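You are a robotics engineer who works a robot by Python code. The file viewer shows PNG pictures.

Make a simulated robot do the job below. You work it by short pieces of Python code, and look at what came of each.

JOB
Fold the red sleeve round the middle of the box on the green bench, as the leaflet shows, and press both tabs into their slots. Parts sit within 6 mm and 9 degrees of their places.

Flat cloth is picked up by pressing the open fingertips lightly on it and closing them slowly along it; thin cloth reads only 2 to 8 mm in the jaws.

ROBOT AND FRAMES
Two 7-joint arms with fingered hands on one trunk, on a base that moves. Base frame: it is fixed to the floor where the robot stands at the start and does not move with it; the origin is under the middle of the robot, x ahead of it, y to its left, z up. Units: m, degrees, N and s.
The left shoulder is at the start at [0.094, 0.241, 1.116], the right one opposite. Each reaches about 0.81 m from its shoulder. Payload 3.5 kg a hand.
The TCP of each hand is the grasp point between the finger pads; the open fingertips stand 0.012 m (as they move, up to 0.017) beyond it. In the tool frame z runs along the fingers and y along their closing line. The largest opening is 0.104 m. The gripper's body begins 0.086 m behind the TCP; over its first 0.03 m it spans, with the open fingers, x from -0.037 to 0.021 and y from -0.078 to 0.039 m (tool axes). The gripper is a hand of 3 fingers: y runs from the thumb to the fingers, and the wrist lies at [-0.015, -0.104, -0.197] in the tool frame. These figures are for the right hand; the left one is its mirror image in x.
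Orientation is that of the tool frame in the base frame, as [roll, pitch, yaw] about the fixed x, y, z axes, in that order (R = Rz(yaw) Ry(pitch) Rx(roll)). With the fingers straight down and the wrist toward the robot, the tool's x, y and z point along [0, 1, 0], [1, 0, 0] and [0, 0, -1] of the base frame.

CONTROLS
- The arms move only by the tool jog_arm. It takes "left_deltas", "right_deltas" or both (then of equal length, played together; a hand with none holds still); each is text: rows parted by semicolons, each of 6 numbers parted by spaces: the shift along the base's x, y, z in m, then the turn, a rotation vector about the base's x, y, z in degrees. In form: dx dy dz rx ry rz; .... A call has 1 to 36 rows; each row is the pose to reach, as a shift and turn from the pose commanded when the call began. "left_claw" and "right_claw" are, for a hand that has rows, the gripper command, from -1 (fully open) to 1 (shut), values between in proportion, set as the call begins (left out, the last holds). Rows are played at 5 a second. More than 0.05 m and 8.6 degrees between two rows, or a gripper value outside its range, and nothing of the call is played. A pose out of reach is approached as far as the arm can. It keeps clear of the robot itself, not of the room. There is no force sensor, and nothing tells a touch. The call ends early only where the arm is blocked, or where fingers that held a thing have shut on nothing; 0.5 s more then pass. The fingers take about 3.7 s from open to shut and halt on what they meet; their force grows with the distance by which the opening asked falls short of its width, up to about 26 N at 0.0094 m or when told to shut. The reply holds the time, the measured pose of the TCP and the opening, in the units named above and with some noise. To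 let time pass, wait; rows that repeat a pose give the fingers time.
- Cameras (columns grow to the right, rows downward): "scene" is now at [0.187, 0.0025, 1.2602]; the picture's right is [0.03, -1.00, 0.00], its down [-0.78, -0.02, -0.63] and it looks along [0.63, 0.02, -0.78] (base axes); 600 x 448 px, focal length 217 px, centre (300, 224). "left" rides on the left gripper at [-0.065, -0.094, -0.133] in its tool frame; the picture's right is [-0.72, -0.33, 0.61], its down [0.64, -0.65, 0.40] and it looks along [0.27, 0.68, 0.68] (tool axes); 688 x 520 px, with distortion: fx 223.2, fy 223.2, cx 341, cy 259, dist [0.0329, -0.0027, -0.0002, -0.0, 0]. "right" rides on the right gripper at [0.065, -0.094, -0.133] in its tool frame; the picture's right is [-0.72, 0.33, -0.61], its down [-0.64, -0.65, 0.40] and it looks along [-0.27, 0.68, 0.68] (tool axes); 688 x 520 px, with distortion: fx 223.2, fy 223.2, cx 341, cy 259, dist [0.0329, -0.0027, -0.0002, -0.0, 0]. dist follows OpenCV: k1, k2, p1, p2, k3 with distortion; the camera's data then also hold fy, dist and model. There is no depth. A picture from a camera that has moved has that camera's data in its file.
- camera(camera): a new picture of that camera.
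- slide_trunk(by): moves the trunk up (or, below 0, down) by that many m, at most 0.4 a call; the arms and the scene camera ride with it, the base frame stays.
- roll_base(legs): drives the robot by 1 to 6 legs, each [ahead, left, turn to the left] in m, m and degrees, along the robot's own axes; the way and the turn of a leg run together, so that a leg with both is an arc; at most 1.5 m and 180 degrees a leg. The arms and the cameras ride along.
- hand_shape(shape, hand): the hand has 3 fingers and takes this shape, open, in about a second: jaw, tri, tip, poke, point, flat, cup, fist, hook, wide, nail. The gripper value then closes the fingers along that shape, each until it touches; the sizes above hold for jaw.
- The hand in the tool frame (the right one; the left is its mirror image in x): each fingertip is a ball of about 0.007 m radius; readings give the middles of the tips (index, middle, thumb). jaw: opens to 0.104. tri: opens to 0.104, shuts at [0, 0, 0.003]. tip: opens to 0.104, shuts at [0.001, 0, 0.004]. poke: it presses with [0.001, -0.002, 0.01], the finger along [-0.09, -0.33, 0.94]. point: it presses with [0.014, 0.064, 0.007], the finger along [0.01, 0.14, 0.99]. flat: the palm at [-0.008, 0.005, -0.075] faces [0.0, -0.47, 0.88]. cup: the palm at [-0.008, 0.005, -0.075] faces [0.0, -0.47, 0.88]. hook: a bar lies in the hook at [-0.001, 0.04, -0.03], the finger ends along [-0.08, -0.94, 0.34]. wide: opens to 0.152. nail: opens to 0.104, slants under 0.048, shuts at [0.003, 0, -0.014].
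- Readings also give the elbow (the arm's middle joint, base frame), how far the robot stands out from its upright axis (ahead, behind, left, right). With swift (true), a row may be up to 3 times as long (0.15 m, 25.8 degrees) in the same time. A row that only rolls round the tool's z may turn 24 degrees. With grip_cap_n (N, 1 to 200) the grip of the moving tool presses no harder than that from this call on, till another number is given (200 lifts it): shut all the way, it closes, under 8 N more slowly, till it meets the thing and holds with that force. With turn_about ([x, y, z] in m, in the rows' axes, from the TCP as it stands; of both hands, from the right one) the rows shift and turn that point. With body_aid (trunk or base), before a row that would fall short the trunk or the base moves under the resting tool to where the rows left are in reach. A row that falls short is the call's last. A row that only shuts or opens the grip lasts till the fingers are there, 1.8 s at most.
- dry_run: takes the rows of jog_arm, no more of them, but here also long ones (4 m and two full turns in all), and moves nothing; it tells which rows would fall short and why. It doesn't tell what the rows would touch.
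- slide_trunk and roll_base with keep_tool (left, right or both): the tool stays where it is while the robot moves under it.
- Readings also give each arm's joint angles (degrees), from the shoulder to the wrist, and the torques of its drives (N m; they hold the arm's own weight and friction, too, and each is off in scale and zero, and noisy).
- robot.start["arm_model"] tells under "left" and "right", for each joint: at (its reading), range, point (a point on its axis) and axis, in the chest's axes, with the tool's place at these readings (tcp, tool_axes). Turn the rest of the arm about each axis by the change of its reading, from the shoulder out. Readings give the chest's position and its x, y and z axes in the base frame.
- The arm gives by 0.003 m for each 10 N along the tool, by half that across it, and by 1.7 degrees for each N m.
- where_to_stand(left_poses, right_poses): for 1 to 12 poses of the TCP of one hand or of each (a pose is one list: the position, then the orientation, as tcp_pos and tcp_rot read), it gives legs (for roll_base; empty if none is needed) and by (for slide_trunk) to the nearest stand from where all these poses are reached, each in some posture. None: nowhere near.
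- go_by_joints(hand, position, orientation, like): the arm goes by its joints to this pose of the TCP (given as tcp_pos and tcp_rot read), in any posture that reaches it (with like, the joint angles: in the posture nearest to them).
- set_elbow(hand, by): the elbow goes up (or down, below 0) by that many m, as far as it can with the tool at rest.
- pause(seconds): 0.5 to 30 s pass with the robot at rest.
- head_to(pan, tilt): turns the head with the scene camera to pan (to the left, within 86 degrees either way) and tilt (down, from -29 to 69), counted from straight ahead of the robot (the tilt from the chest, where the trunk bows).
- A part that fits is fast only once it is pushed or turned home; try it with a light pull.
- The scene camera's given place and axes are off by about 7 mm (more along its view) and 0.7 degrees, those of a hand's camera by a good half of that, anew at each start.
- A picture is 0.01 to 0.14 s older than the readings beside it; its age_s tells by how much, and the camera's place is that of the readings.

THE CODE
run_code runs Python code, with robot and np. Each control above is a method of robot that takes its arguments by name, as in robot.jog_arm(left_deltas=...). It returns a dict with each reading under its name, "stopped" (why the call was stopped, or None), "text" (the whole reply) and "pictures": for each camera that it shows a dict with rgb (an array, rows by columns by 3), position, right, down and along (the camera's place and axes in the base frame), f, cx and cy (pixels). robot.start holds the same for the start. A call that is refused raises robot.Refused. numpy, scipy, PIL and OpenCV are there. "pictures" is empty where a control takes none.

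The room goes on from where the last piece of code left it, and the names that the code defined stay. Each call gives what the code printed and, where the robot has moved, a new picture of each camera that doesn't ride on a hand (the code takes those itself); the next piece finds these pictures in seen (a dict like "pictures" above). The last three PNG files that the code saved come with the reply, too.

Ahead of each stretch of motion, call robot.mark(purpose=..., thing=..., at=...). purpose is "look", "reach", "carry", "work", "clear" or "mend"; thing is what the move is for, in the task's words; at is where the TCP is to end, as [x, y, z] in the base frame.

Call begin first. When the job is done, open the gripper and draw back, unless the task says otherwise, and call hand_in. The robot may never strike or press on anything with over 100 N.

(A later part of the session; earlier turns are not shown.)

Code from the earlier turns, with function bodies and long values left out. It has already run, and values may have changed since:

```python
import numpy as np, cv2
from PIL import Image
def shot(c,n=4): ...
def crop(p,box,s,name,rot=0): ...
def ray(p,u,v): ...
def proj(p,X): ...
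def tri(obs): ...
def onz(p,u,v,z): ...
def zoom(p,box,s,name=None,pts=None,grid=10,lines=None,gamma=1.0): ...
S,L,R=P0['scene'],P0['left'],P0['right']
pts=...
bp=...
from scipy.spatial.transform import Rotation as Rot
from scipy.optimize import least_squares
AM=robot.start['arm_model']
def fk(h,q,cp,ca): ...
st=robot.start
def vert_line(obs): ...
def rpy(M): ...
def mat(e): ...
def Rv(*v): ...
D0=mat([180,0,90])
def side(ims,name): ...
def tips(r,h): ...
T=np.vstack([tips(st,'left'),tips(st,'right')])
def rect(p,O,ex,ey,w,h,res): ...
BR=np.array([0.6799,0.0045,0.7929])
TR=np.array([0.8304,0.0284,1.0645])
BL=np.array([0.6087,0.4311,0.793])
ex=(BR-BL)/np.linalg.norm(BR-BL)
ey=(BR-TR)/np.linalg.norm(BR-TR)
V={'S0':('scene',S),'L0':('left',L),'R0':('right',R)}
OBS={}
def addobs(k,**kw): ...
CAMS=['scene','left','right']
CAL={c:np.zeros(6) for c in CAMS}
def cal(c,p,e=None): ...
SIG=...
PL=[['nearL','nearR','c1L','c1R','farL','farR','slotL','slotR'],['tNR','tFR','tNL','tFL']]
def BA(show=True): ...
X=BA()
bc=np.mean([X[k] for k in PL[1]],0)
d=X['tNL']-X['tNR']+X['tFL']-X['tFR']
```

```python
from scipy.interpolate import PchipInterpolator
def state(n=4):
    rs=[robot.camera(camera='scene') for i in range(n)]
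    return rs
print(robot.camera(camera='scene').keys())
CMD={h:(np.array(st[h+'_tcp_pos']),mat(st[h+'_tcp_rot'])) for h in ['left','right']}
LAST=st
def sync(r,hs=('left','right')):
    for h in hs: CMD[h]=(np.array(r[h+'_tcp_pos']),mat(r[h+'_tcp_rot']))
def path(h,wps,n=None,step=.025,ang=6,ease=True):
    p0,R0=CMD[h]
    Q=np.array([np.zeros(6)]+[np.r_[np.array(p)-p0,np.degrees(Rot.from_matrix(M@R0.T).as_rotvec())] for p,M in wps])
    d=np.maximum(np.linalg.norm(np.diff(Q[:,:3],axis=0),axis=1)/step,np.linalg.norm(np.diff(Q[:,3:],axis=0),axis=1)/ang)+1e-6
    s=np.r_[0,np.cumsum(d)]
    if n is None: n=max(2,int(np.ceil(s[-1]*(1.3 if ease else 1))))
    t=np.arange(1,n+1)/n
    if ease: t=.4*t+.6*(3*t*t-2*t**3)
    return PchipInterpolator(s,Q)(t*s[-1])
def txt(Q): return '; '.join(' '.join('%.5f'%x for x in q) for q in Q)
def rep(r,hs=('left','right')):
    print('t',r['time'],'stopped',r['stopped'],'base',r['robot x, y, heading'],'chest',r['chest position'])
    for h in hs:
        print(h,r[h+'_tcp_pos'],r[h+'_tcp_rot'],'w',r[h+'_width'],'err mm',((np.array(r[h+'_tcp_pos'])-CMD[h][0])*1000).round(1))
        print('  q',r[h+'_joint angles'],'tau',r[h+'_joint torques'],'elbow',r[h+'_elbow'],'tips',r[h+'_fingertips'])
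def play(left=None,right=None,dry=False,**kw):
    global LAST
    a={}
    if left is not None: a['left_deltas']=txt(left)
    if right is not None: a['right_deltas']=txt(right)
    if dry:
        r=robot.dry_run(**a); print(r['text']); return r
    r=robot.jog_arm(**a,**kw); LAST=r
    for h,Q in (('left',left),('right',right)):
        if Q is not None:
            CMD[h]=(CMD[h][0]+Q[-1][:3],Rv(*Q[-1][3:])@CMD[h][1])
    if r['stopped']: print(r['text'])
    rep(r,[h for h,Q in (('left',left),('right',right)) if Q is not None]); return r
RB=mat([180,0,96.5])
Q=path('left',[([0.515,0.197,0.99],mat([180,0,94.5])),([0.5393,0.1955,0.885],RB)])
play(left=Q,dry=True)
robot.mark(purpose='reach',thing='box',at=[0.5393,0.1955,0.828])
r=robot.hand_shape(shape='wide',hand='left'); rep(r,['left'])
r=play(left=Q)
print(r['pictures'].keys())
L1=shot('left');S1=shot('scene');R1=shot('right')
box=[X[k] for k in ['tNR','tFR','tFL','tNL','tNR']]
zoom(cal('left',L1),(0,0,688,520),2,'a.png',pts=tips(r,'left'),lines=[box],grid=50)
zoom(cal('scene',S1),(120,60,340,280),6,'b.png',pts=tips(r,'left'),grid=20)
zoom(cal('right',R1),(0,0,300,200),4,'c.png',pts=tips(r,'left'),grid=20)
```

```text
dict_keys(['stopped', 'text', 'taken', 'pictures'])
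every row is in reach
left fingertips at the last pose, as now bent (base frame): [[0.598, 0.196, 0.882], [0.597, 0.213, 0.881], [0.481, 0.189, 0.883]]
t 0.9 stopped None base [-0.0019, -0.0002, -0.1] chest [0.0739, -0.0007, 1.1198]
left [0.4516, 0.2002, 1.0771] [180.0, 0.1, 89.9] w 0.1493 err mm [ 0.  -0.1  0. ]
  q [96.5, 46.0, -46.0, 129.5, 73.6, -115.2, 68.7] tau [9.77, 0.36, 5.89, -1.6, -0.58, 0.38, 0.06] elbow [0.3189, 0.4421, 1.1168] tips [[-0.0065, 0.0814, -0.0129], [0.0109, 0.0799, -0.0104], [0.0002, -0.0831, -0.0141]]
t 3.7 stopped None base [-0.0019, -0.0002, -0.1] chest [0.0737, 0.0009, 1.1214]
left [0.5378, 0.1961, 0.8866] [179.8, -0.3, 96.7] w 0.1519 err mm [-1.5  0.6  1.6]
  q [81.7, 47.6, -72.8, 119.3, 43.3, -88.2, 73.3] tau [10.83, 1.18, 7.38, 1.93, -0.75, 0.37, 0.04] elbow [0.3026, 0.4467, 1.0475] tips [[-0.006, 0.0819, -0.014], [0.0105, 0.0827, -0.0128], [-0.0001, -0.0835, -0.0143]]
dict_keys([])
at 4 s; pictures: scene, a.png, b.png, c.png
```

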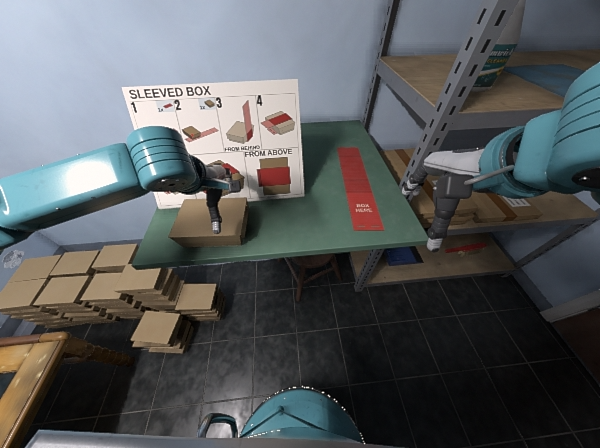

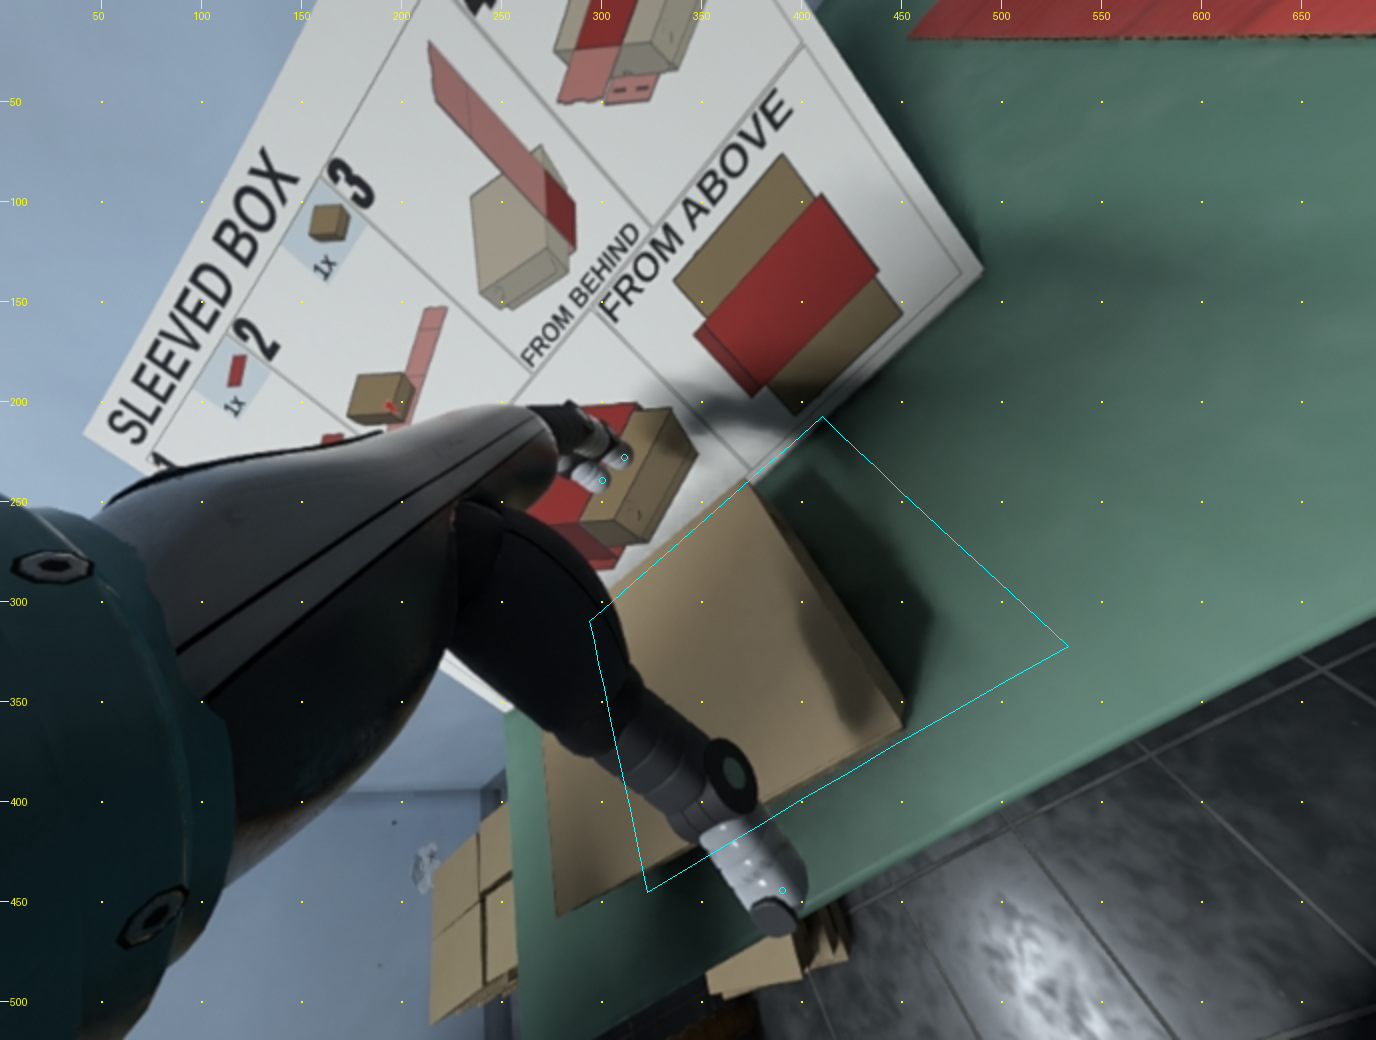

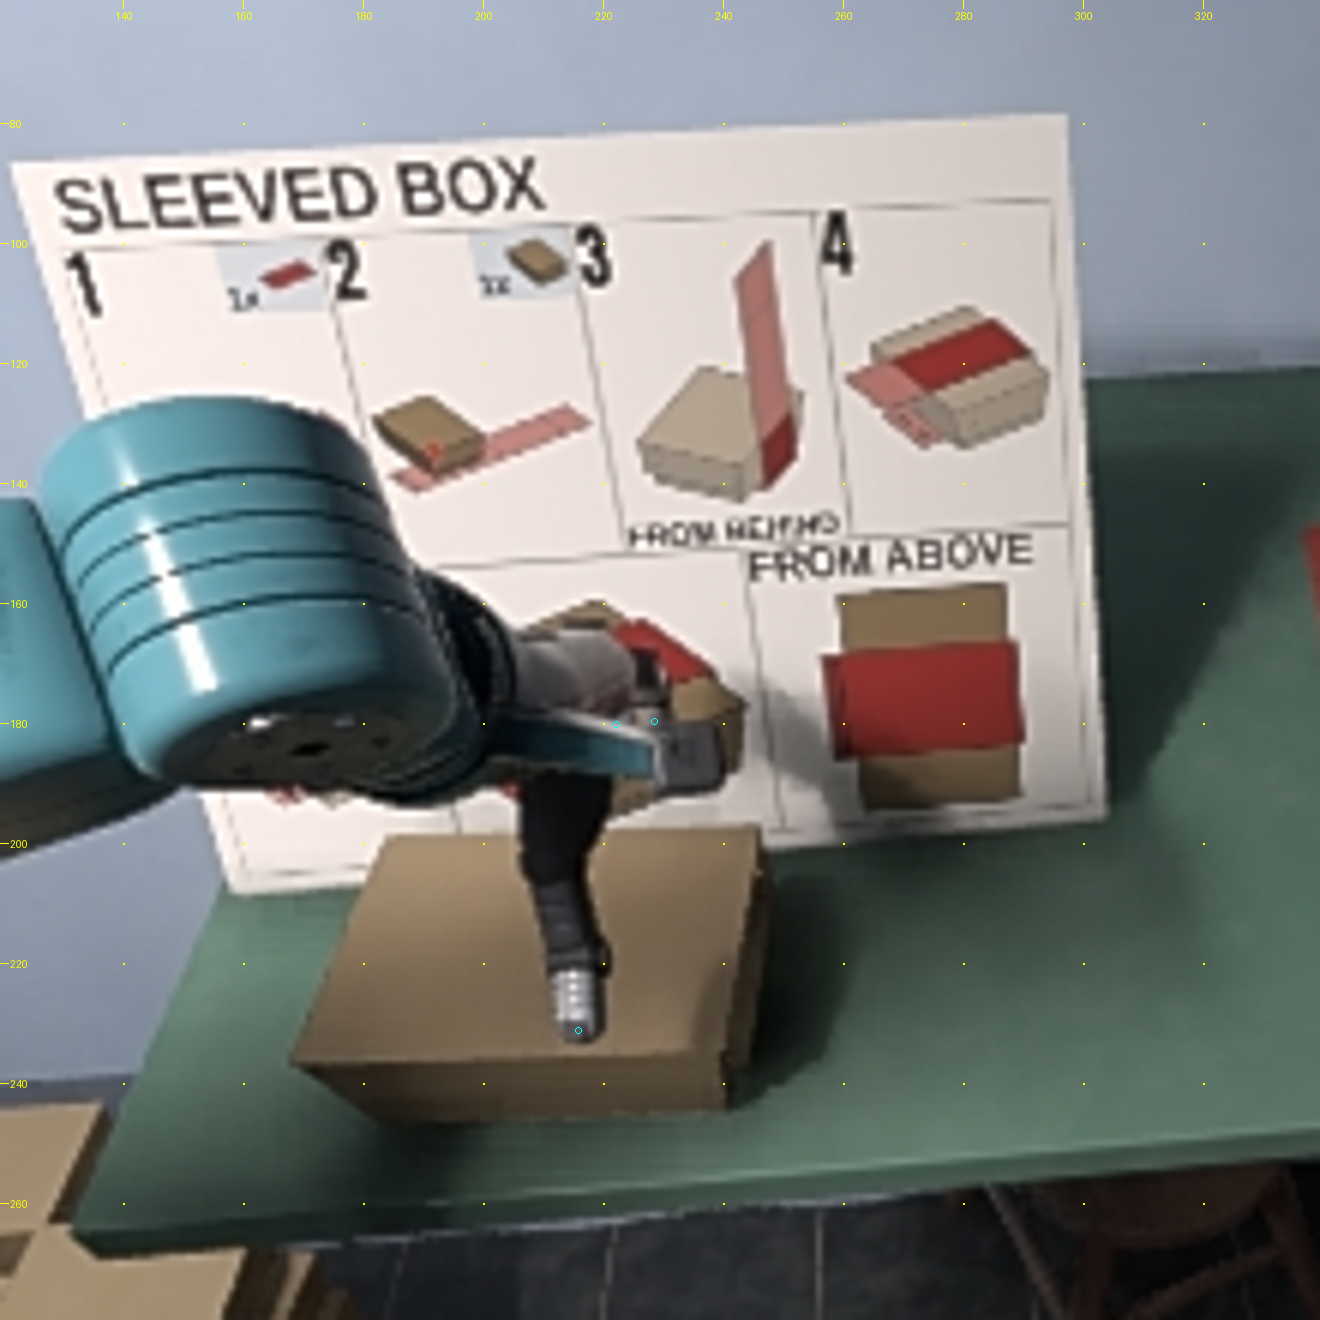

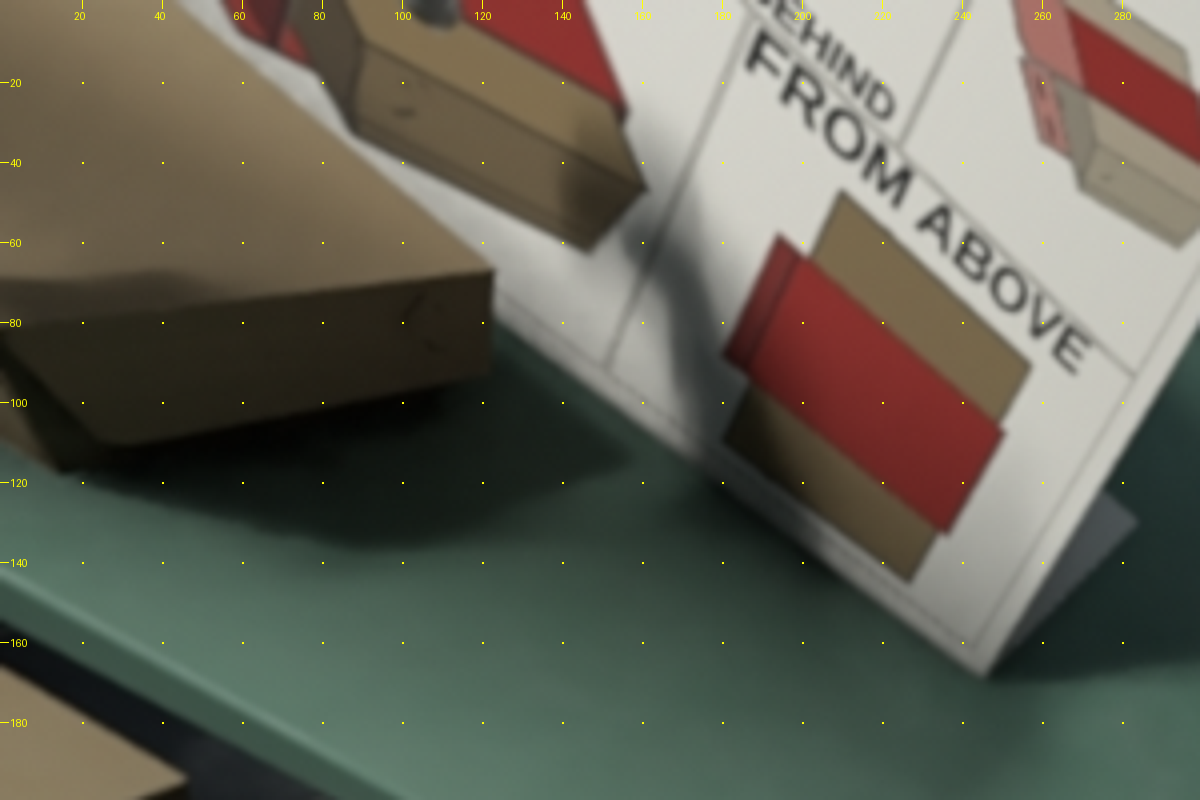

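```python
V.update(S1=('scene',S1),L1=('left',L1),R1=('right',R1))
addobs('leafBR',L1=(491.3,133.3)); addobs('leafTL',S1=(121,86.3),L1=(40.5,216.3))
X=BA(False)
def gray(a): return cv2.cvtColor(a,cv2.COLOR_RGB2GRAY).astype(np.float32)
def planematch(tag,ref,names,O,ex,ey,w,h,res=.0005,half=36,srch=16,maxn=40,thr=.9,chan=None,mask=None):
    W={n:cal(*V[n]) for n in names+[ref]}
    I={n:rect(W[n],O,ex,ey,w,h,res) for n in W}
    G={n:cv2.GaussianBlur(gray(I[n]) if chan is None else chan(I[n].astype(np.float32)),(0,0),2) for n in W}
    cs=cv2.goodFeaturesToTrack(cv2.GaussianBlur(G[ref],(0,0),3),maxn,.03,50,blockSize=21,mask=mask)[:,0].astype(int)
    cnt=0
    for i,(u,v) in enumerate(cs):
        m=half+srch
        if min(u,v)<m or u>=G[ref].shape[1]-m or v>=G[ref].shape[0]-m: continue
        if (I[ref][v-half:v+half+1,u-half:u+half+1].sum(-1)==0).any(): continue
        T=G[ref][v-half:v+half+1,u-half:u+half+1]; o={ref:tuple(proj(W[ref],O+u*res*ex+v*res*ey))}
        for n in names:
            if (I[n][v-half:v+half+1,u-half:u+half+1].sum(-1)==0).any(): continue
            c=cv2.matchTemplate(G[n][v-m:v+m+1,u-m:u+m+1],T,cv2.TM_CCOEFF_NORMED); j,k=np.unravel_index(c.argmax(),c.shape)
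            if c[j,k]<thr or min(j,k)<1 or max(j,k)>=2*srch: continue
            dk=.5*(c[j,k-1]-c[j,k+1])/(c[j,k-1]-2*c[j,k]+c[j,k+1]); dj=.5*(c[j-1,k]-c[j+1,k])/(c[j-1,k]-2*c[j,k]+c[j+1,k])
            o[n]=tuple(proj(W[n],O+(u+k+dk-srch)*res*ex+(v+j+dj-srch)*res*ey))
        if len(o)>1: OBS[f'{tag}{i}']=o; cnt+=1
    print(tag,cnt,{n:sum(1 for k in OBS if k.startswith(tag) and n in OBS[k]) for n in names}); return I
lex=X['leafTR']-X['leafTL']; lex/=np.linalg.norm(lex); ley=X['leafBR']-X['leafTR']; ley/=np.linalg.norm(ley)
LO=X['leafTL']-.03*lex-.03*ley
I=planematch('lf_','L1',['S1','L0','R0'],LO,lex,ley,.5,.38,maxn=60,thr=.93)
X=BA()
Image.fromarray(I['L1']).save('c.png')
zoom(cal('left',L1),(250,220,480,480),5,'a.png',gamma=.6)
zoom(cal('scene',S1),(155,185,265,260),12,'b.png',gamma=.7)
```

```text
lf_ 35 {'S1': 32, 'L0': 22, 'R0': 9}
scene [0.8048 2.0985 2.276 ] [ 0.3059 -0.4549 -0.027 ]
left [ 1.5368  0.0512 -0.7227] [-0.4867  0.0386  0.3051]
right [ 0.0642 -0.6314 -5.6746] [ 0.2694 -0.3482  0.0328]
nearL [ 0.5423 -0.1235  0.8024] {'S0': (0.1, 0.1), 'L0': (0.0, 0.0), 'R0': (0.0, -0.1)}
nearR [ 0.5459 -0.2041  0.8021] {'S0': (-0.4, -0.1), 'L0': (0.2, -0.1), 'R0': (-0.0, -0.4)}
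c1L [ 0.6918 -0.1176  0.8022] {'S0': (-0.1, -0.2), 'L0': (0.3, 0.1), 'R0': (0.1, -0.4)}
c1R [ 0.6942 -0.1976  0.8024] {'S0': (-0.0, -0.2), 'L0': (-0.1, -0.1), 'R0': (-0.2, 0.3)}
farL [ 0.943  -0.1075  0.8024] {'S0': (0.1, -0.1), 'L0': (-0.0, 0.0), 'R0': (-0.1, 0.0)}
farR [ 0.9464 -0.187   0.8024] {'S0': (-0.2, -0.0), 'L0': (-0.0, -0.2), 'R0': (-0.1, 0.1)}
tNR [0.4793 0.1053 0.8552] {'S0': (0.3, 0.2), 'L0': (-0.0, -0.0), 'R0': (-0.0, -0.1)}
tFR [0.6045 0.1192 0.8553] {'S0': (0.0, 0.3), 'L0': (0.2, 0.5), 'R0': (0.4, -0.3)}
tNL [0.4612 0.271  0.8553] {'S0': (-0.0, 0.3), 'L0': (-0.1, -0.1)}
tFL [0.5859 0.2851 0.8552] {'S0': (0.1, -0.3), 'L0': (0.1, 0.2)}
leafBR [0.6686 0.0085 0.8043] {'S0': (0.2, -0.5), 'L0': (-0.1, -0.8), 'R0': (-0.1, -0.2), 'L1': (0.2, 0.5)}
leafTR [0.8164 0.0316 1.0662] {'S0': (-0.0, 0.3), 'L0': (-0.1, -0.1)}
benchFR [ 1.1683 -0.2268  0.7982] {'S0': (0.5, 0.6), 'L0': (-0.1, 0.2), 'R0': (0.3, -0.5)}
benchNL [0.4199 0.4093 0.8026] {'S0': (-0.1, 0.0), 'L0': (0.1, -0.0)}
slotL [ 0.5574 -0.1429  0.8026] {'S0': (-0.2, 0.2), 'L0': (-0.1, 0.0), 'R0': (0.2, 0.3)}
slotR [ 0.5588 -0.1833  0.8026] {'S0': (-0.1, 0.2), 'L0': (-0.2, -0.0), 'R0': (0.1, 0.4)}
leafTL [0.746  0.4462 1.0695] {'S1': (-0.1, 0.2), 'L1': (0.0, -0.1)}
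lf_2 [0.7397 0.3276 1.0249] {'L1': (0.0, -0.0), 'S1': (-0.1, 0.0)}
lf_3 [0.7581 0.2281 1.0253] {'L1': (0.0, -0.0), 'S1': (-0.0, -0.1), 'L0': (0.1, 0.1)}
lf_4 [0.7686 0.2741 1.0584] {'L1': (0.0, -0.0), 'S1': (-0.0, 0.0)}
lf_5 [0.7598 0.297  1.0502] {'L1': (0.0, -0.0), 'S1': (-0.0, 0.0)}
lf_6 [0.7558 0.3218 1.0507] {'L1': (0.0, -0.0), 'S1': (-0.0, 0.0)}
lf_7 [0.7435 0.3938 1.0507] {'L1': (0.0, -0.0), 'S1': (-0.0, 0.0)}
lf_8 [0.7429 0.4279 1.0601] {'L1': (0.0, -0.0), 'S1': (-0.0, 0.0)}
lf_9 [0.7499 0.3551 1.05  ] {'L1': (0.0, -0.0), 'S1': (-0.0, 0.0)}
lf_10 [0.6885 0.1421 0.8809] {'L1': (0.1, 0.0), 'S1': (0.0, -0.1), 'L0': (-0.1, 0.0), 'R0': (0.0, -0.0)}
lf_12 [0.7188 0.0789 0.9167] {'L1': (-0.1, -0.1), 'S1': (0.0, 0.1), 'L0': (-0.0, 0.1), 'R0': (-0.0, 0.1)}
lf_13 [0.7148 0.1082 0.9174] {'L1': (-0.0, -0.0), 'S1': (0.1, 0.1), 'L0': (-0.0, 0.0), 'R0': (-0.0, 0.0)}
lf_15 [0.709  0.1419 0.9164] {'L1': (0.1, 0.0), 'L0': (-0.0, -0.0), 'R0': (0.0, -0.1)}
lf_19 [0.7226 0.0534 0.9158] {'L1': (-0.1, -0.1), 'S1': (-0.0, 0.1), 'L0': (-0.1, 0.1), 'R0': (-0.1, 0.1)}
lf_20 [0.7572 0.2606 1.0329] {'L1': (0.0, -0.1), 'S1': (-0.1, -0.1), 'L0': (0.1, 0.1)}
lf_22 [0.7114 0.1903 0.9349] {'L1': (0.0, -0.0), 'S1': (-0.0, -0.1), 'L0': (0.0, 0.0)}
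lf_23 [0.7048 0.1665 0.9171] {'L1': (0.0, -0.0), 'L0': (-0.0, 0.0)}
lf_24 [0.7359 0.3594 1.0281] {'L1': (0.0, -0.0), 'S1': (-0.1, 0.1)}
lf_26 [0.7061 0.2228 0.9349] {'L1': (0.0, -0.0), 'S1': (-0.0, -0.0), 'L0': (-0.0, 0.1)}
lf_27 [0.7253 0.1658 0.9512] {'L1': (-0.0, 0.0), 'S1': (0.1, 0.0), 'L0': (-0.0, 0.0)}
lf_29 [0.7514 0.1249 0.9842] {'L1': (0.0, -0.0), 'S1': (0.0, -0.0), 'L0': (-0.1, 0.1)}
lf_30 [0.7472 0.1754 0.9918] {'L1': (0.0, -0.0), 'S1': (0.0, -0.0), 'L0': (-0.0, 0.1)}
lf_31 [0.6672 0.0135 0.8083] {'L1': (0.0, 0.1), 'S1': (-0.0, -0.1), 'L0': (-0.0, -0.1)}
lf_33 [0.6646 0.0564 0.822 ] {'L1': (0.0, 0.0), 'S1': (0.0, -0.1)}
lf_34 [0.7272 0.2416 0.9768] {'L1': (0.0, -0.0), 'S1': (-0.0, -0.1), 'L0': (0.0, 0.1)}
lf_36 [0.6463 0.14   0.8115] {'L1': (0.0, 0.0), 'S1': (0.0, -0.1)}
lf_38 [0.641  0.2516 0.8232] {'L1': (0.3, -0.2), 'L0': (-0.4, 0.1), 'R0': (-0.1, -0.0)}
lf_39 [0.7159 0.2811 0.9705] {'L1': (0.0, -0.0), 'S1': (-0.0, 0.0)}
lf_40 [0.6157 0.1683 0.8285] {'L1': (-0.0, 0.4), 'S1': (0.8, -0.8)}
lf_43 [0.7012 0.0574 0.8813] {'L1': (-0.1, -0.0), 'S1': (0.1, -0.0), 'L0': (0.1, 0.1), 'R0': (0.0, 0.0)}
lf_45 [0.6797 0.1972 0.8819] {'L1': (0.0, 0.0), 'S1': (-0.1, -0.1), 'L0': (0.0, -0.0)}
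lf_46 [0.7393 0.1554 0.9725] {'L1': (-0.0, 0.0), 'S1': (0.0, -0.0), 'L0': (0.0, 0.0)}
lf_49 [0.7428 0.0954 0.9611] {'L1': (-0.1, -0.1), 'S1': (0.0, -0.0), 'L0': (-0.0, 0.1), 'R0': (-0.0, 0.1)}
lf_50 [0.6801 0.0538 0.8441] {'L1': (-0.4, -0.4), 'S1': (0.0, 0.1), 'L0': (0.1, 0.0), 'R0': (-0.4, 0.6)}
lf_52 [0.7258 0.2159 0.9676] {'L1': (0.0, -0.1), 'S1': (-0.1, 0.1), 'L0': (-0.1, 0.1)}
lf_56 [0.6498 0.0894 0.8213] {'L1': (0.0, 0.0), 'S1': (0.0, -0.1)}
at 4 s; pictures: c.png, a.png, b.png
```

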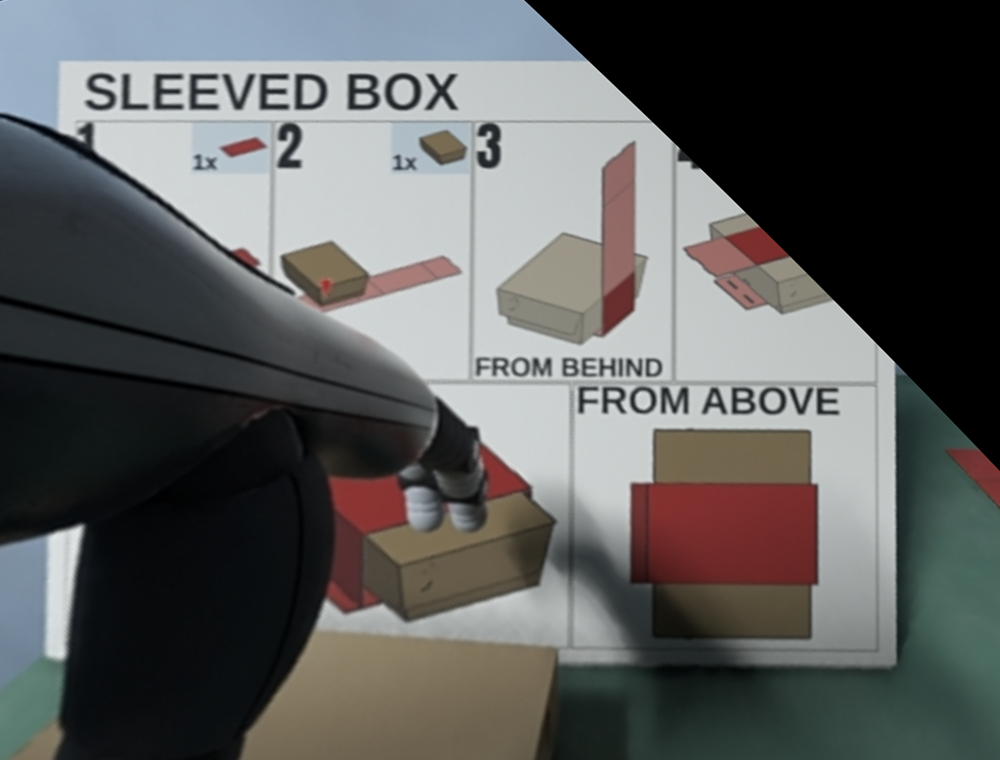

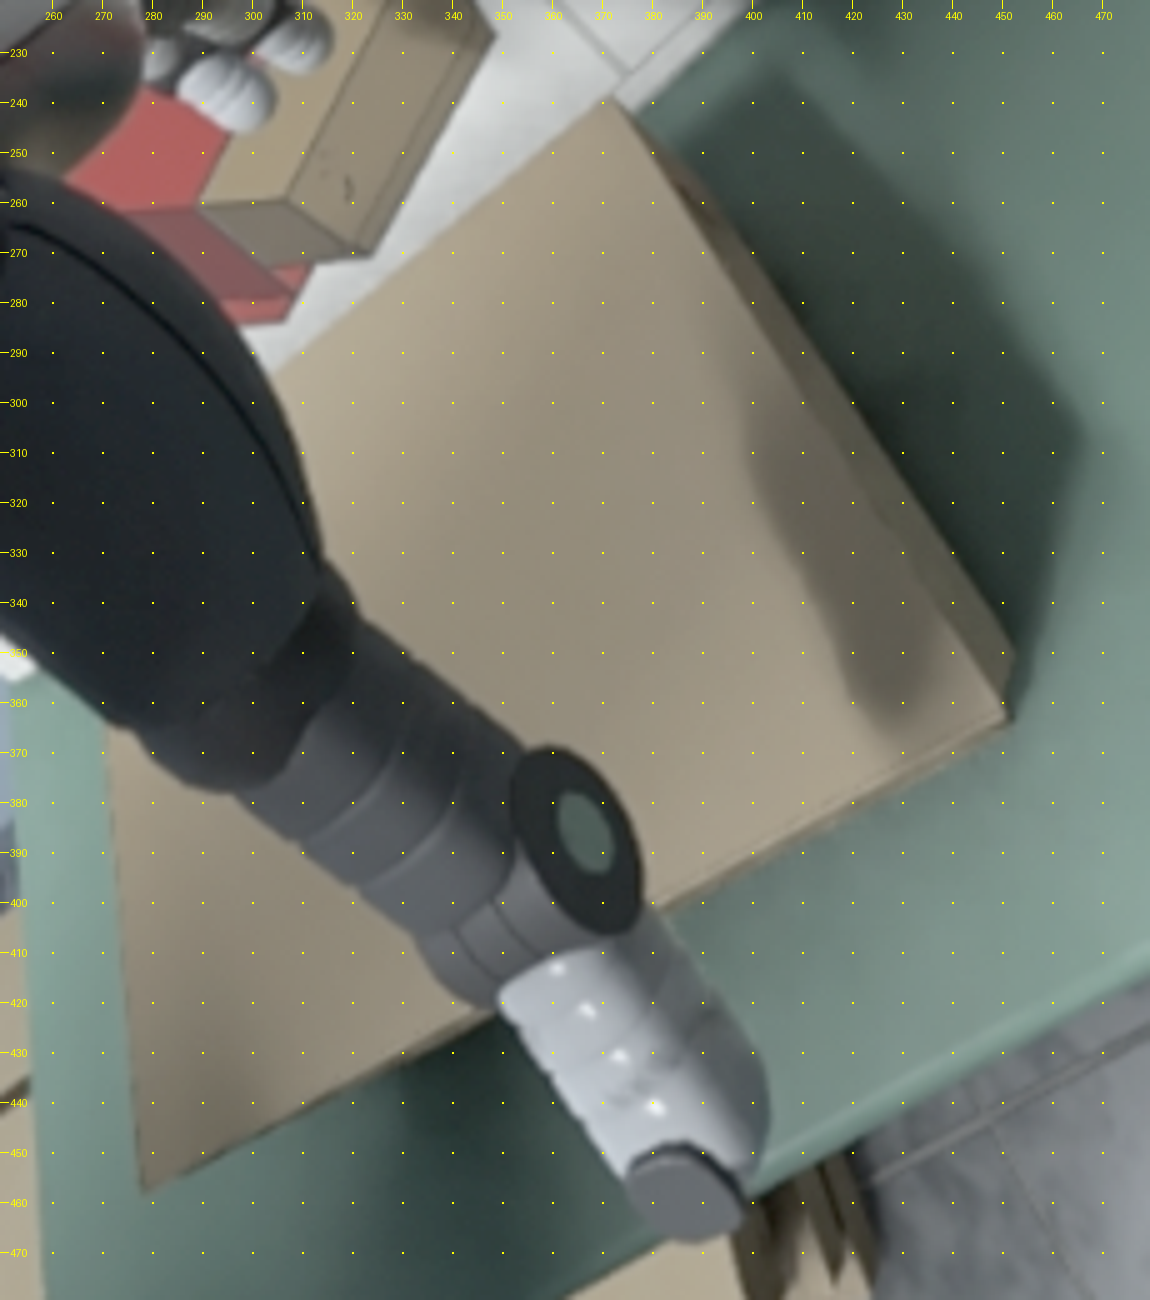

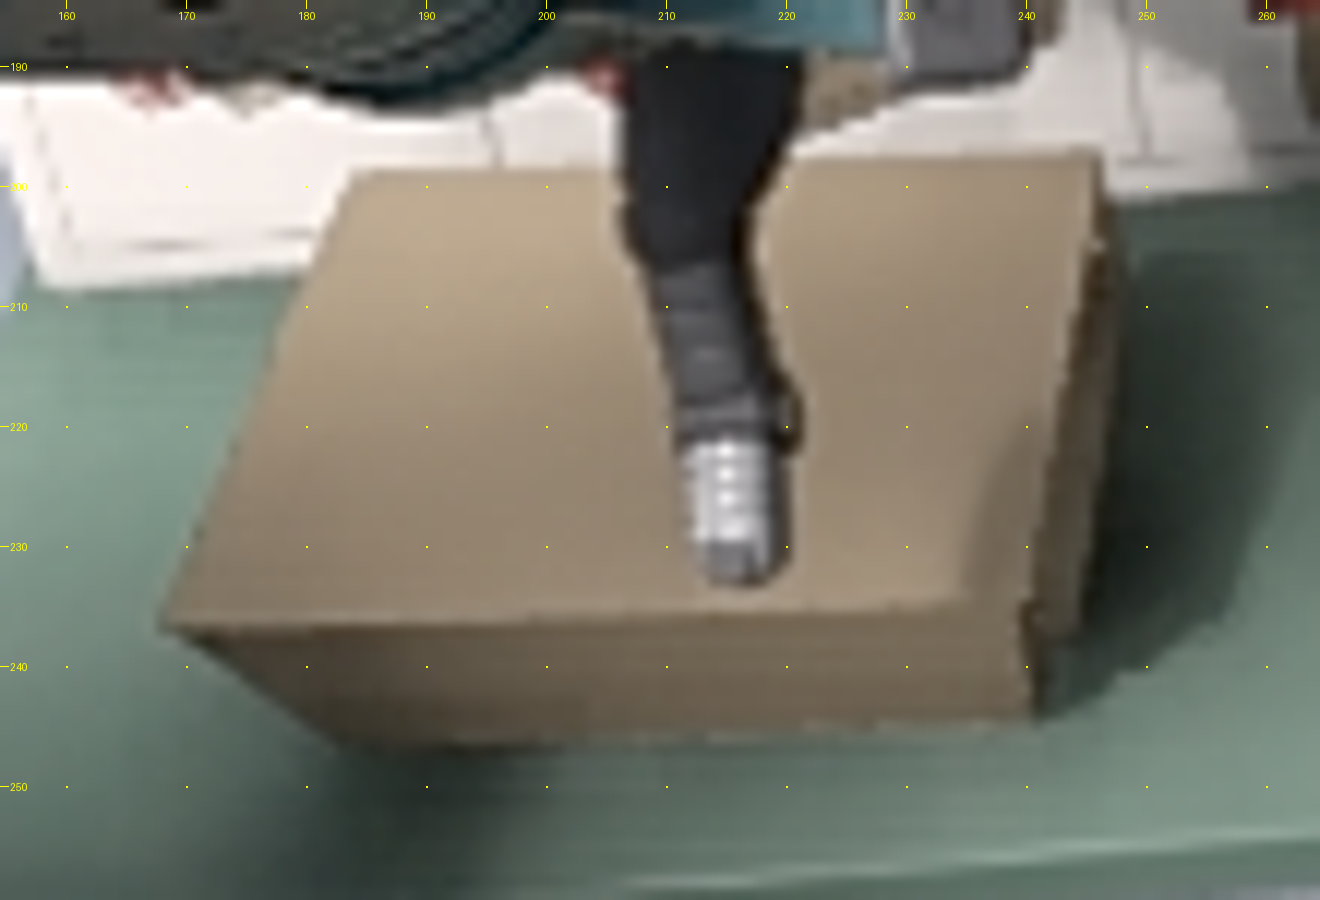

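```python
for i in range(3):
    p=robot.camera(camera='left')['pictures']['left']; print(p['position'],p['along'],p['right'])
print(S1['position'],S1['along'],S['position'],S['along'],R1['position'],R1['along'],R['position'],R['along'])
for k in ['lf_40','lf_50','lf_38']: OBS.pop(k)
addobs('uNR',S1=(239.8,234.8),L1=(449.5,360.5))
addobs('uFR',S1=(246,196.9),L1=(371.5,238.3),R1=(123.2,66.5))
addobs('uNL',S1=(167.3,237),L1=(277.7,458))
addobs('uFL',S1=(183.6,198.8))
PL.append(['uNR','uFR','uNL','tNR'])
from scipy.sparse import lil_matrix
DV={}
def cv(n):
    c,p=V[n]; return cal(c,p,CAL[c]+DV.get(n,0))
VS=np.array([.0005]*3+[.0012]*3)
def BA(show=True,skip=('lf_',),sig=.3):
    ks=[k for k in OBS if len(OBS[k])>1]; ns=[n for n in V if any(n in OBS[k] for k in ks)]
    X0=[tri([(cv(n),*uv) for n,uv in OBS[k].items()])[0] for k in ks]
    idx={n:[i for i,k in enumerate(ks) if n in OBS[k]] for n in ns}; UV={n:np.array([OBS[ks[i]][n] for i in idx[n]]) for n in ns}
    o=18+6*len(ns)
    def res(x):
        E={c:x[6*i:6*i+6] for i,c in enumerate(CAMS)}; XX=x[o:].reshape(-1,3)
        r=[E[c]/SIG[c] for c in CAMS]
        for j,n in enumerate(ns):
            dv=x[18+6*j:24+6*j]; c,p=V[n]; r.append(dv/VS)
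            r.append(((proj(cal(c,p,E[c]+dv),XX[idx[n]])-UV[n])/sig).ravel())
        for g in PL:
            z=np.array([XX[ks.index(k),2] for k in g if k in ks]); r.append((z-z.mean())/.0005)
        return np.concatenate(r)
    s=least_squares(res,np.concatenate([CAL[c] for c in CAMS]+[DV.get(n,np.zeros(6)) for n in ns]+X0),loss='soft_l1',f_scale=2,x_scale=.003,max_nfev=30)
    for i,c in enumerate(CAMS): CAL[c]=s.x[6*i:6*i+6]
    for j,n in enumerate(ns): DV[n]=s.x[18+6*j:24+6*j]
    sd=np.sqrt(np.diag(np.linalg.inv(s.jac.T@s.jac)))
    X=dict(zip(ks,s.x[o:].reshape(-1,3)))
    if show:
        for i,c in enumerate(CAMS): print(c,CAL[c][:3]*1000,np.degrees(CAL[c][3:]),'sd',(sd[6*i:6*i+3]*1000).round(1),np.degrees(sd[6*i+3:6*i+6]).round(2))
        for n in ns: print(n,(DV[n]/VS).round(1))
        for i,k in enumerate(ks):
            if not k.startswith(skip): print(k,X[k],(sd[o+3*i:o+3*i+3]*1000).round(1),{n:tuple(np.round(proj(cv(n),X[k])-uv,1).tolist()) for n,uv in OBS[k].items()})
    return X
X=BA()
a=X['uNL']-X['uNR'];b=X['uFR']-X['uNR'];print(np.linalg.norm(a),np.linalg.norm(b),np.degrees(np.arctan2(-a[0],a[1])),np.degrees(np.arctan2(b[1],b[0])),(X['uNL']+X['uFR'])/2)
```

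```text
[0.4527 0.1197 1.0192] [ 0.6487  0.35   -0.6757] [-0.2383 -0.7499 -0.6172]
[0.4527 0.1197 1.0192] [ 0.6487  0.35   -0.6757] [-0.2383 -0.7499 -0.6172]
[0.4527 0.1197 1.0192] [ 0.6487  0.35   -0.6757] [-0.2383 -0.7499 -0.6172]
[0.1865 0.0025 1.2612] [ 0.6289  0.0198 -0.7772] [0.187  0.0025 1.2602] [ 0.6289  0.0198 -0.7772] [ 0.3333 -0.1179  1.1254] [ 0.685  -0.2688 -0.6771] [ 0.3333 -0.1179  1.1254] [ 0.685  -0.2688 -0.6772]
scene [0.1962 1.6705 2.9292] [ 0.3641 -0.2469 -0.107 ] sd [2.1 2.  2.8] [0.17 0.19 0.19]
left [1.5463 0.0659 0.6027] [-0.2364  0.1509  0.177 ] sd [1.9 1.8 2.6] [0.16 0.17 0.18]
right [ 0.3718 -1.1998 -4.9243] [ 0.1361 -0.0401 -0.0441] sd [1.8 1.9 2.8] [0.18 0.17 0.18]
S0 [0.  0.1 0.3 0.  0.1 0.1]
L0 [-0.3  0.4  0.1 -0.7 -0.  -0.6]
R0 [-0.2 -0.5 -0.7  0.7 -0.6  0.1]
S1 [-0.  -0.  -0.3  0.1 -0.2 -0.1]
L1 [ 0.4 -0.4 -0.1  0.5  0.2  0.8]
R1 [ 0.2  0.4  0.5 -0.6  0.5 -0.1]
nearL [ 0.544  -0.1251  0.8026] [2.7 2.1 3.2] {'S0': (0.1, 0.0), 'L0': (0.0, 0.1), 'R0': (0.0, -0.1)}
nearR [ 0.5477 -0.2061  0.8022] [2.8 2.4 3.3] {'S0': (-0.3, -0.2), 'L0': (0.2, -0.0), 'R0': (0.0, -0.3)}
c1L [ 0.6938 -0.1195  0.8024] [3.3 2.3 3.3] {'S0': (-0.1, -0.2), 'L0': (0.3, 0.1), 'R0': (0.1, -0.3)}
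c1R [ 0.6963 -0.1997  0.8028] [3.4 2.6 3.3] {'S0': (0.0, -0.3), 'L0': (-0.1, -0.0), 'R0': (-0.2, 0.4)}
farL [ 0.9459 -0.1098  0.8027] [4.7 2.8 3.3] {'S0': (0.1, -0.2), 'L0': (0.0, 0.0), 'R0': (-0.1, 0.1)}
farR [ 0.9497 -0.1897  0.8027] [4.8 3.  3.3] {'S0': (-0.2, -0.1), 'L0': (-0.0, -0.1), 'R0': (-0.1, 0.2)}
tNR [0.481  0.1041 0.8546] [2.3 1.9 2.7] {'S0': (0.3, 0.2), 'L0': (-0.0, -0.2), 'R0': (-0.1, -0.1)}
tFR [0.6065 0.118  0.8547] [2.6 2.  2.7] {'S0': (0.0, 0.3), 'L0': (0.2, 0.4), 'R0': (0.4, -0.3)}
tNL [0.4627 0.2696 0.8547] [2.5 2.2 2.7] {'S0': (-0.1, 0.3), 'L0': (-0.0, -0.1)}
tFL [0.5874 0.2837 0.8546] [2.7 2.3 2.8] {'S0': (0.0, -0.3), 'L0': (0.1, 0.1)}
leafBR [0.6707 0.0068 0.8038] [2.8 2.1 3. ] {'S0': (0.2, -0.5), 'L0': (-0.0, -0.7), 'R0': (-0.2, -0.1), 'L1': (0.1, 0.3)}
leafTR [0.8193 0.0307 1.0661] [5.  2.4 2.9] {'S0': (-0.0, 0.2), 'L0': (-0.1, -0.1)}
benchFR [ 1.1724 -0.23    0.7991] [8.5 4.2 4.6] {'S0': (0.6, 0.4), 'L0': (-0.0, 0.2), 'R0': (0.2, -0.5)}
benchNL [0.4218 0.4078 0.801 ] [2.7 3.4 4.2] {'S0': (-0.0, 0.0), 'L0': (0.0, -0.0)}
slotL [ 0.559  -0.1445  0.8029] [2.8 2.2 3.3] {'S0': (-0.2, 0.1), 'L0': (-0.1, 0.0), 'R0': (0.2, 0.2)}
slotR [ 0.5604 -0.185   0.803 ] [2.8 2.3 3.3] {'S0': (-0.1, 0.1), 'L0': (-0.2, -0.0), 'R0': (0.1, 0.4)}
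leafTL [0.7481 0.446  1.0683] [3.4 3.1 2.7] {'S1': (-0.1, 0.1), 'L1': (0.0, -0.1)}
uNR [0.4816 0.1529 0.8547] [2.3 1.9 2.7] {'S1': (0.0, -0.3), 'L1': (0.0, 0.1)}
uFR [0.6051 0.1624 0.855 ] [2.6 2.  2.7] {'S1': (0.0, 0.2), 'L1': (-0.1, 0.0), 'R1': (0.0, 0.1)}
uNL [0.4685 0.3179 0.855 ] [2.5 2.4 2.7] {'S1': (-0.2, -0.0), 'L1': (0.1, -0.0)}
0.16544449204979608 0.12388033898186143 4.512214746531482 4.388789936082691 [0.5368 0.2402 0.855 ]
at 4 s; pictures: none, as the robot has not moved
```

```python
RB=mat([180,0,94.4])
robot.mark(purpose='reach',thing='box',at=[0.538,0.2395,0.837])
r=play(left=path('left',[([0.538,0.232,0.872],RB),([0.538,0.2395,0.852],RB),([0.538,0.2395,0.836],RB)],step=.014))
tau0=np.array(r['left_joint torques'])
L2=shot('left');S2=shot('scene');R2=shot('right')
box=[X['uNR'],X['uFR'],X['uFR']+X['uNL']-X['uNR'],X['uNL'],X['uNR']]
zoom(cal('left',L2),(0,0,688,520),2,'a.png',pts=tips(r,'left'),lines=[box],grid=50)
zoom(cal('scene',S2),(120,130,300,280),6,'b.png',pts=tips(r,'left'),grid=20)
```

```text
t 6.1 stopped None base [-0.0019, -0.0002, -0.1] chest [0.0737, 0.0008, 1.1214]
left [0.5374, 0.2388, 0.8362] [179.8, -0.3, 94.7] w 0.1519 err mm [-0.6 -0.7  0.2]
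  q [74.4, 55.4, -73.6, 118.0, 39.2, -76.4, 68.6] tau [9.83, 1.74, 7.61, 2.4, -0.67, 0.39, 0.04] elbow [0.2653, 0.4729, 1.0341] tips [[-0.006, 0.0819, -0.014], [0.0105, 0.0827, -0.0128], [-0.0001, -0.0835, -0.0143]]
at 6 s; pictures: scene, a.png, b.png
```

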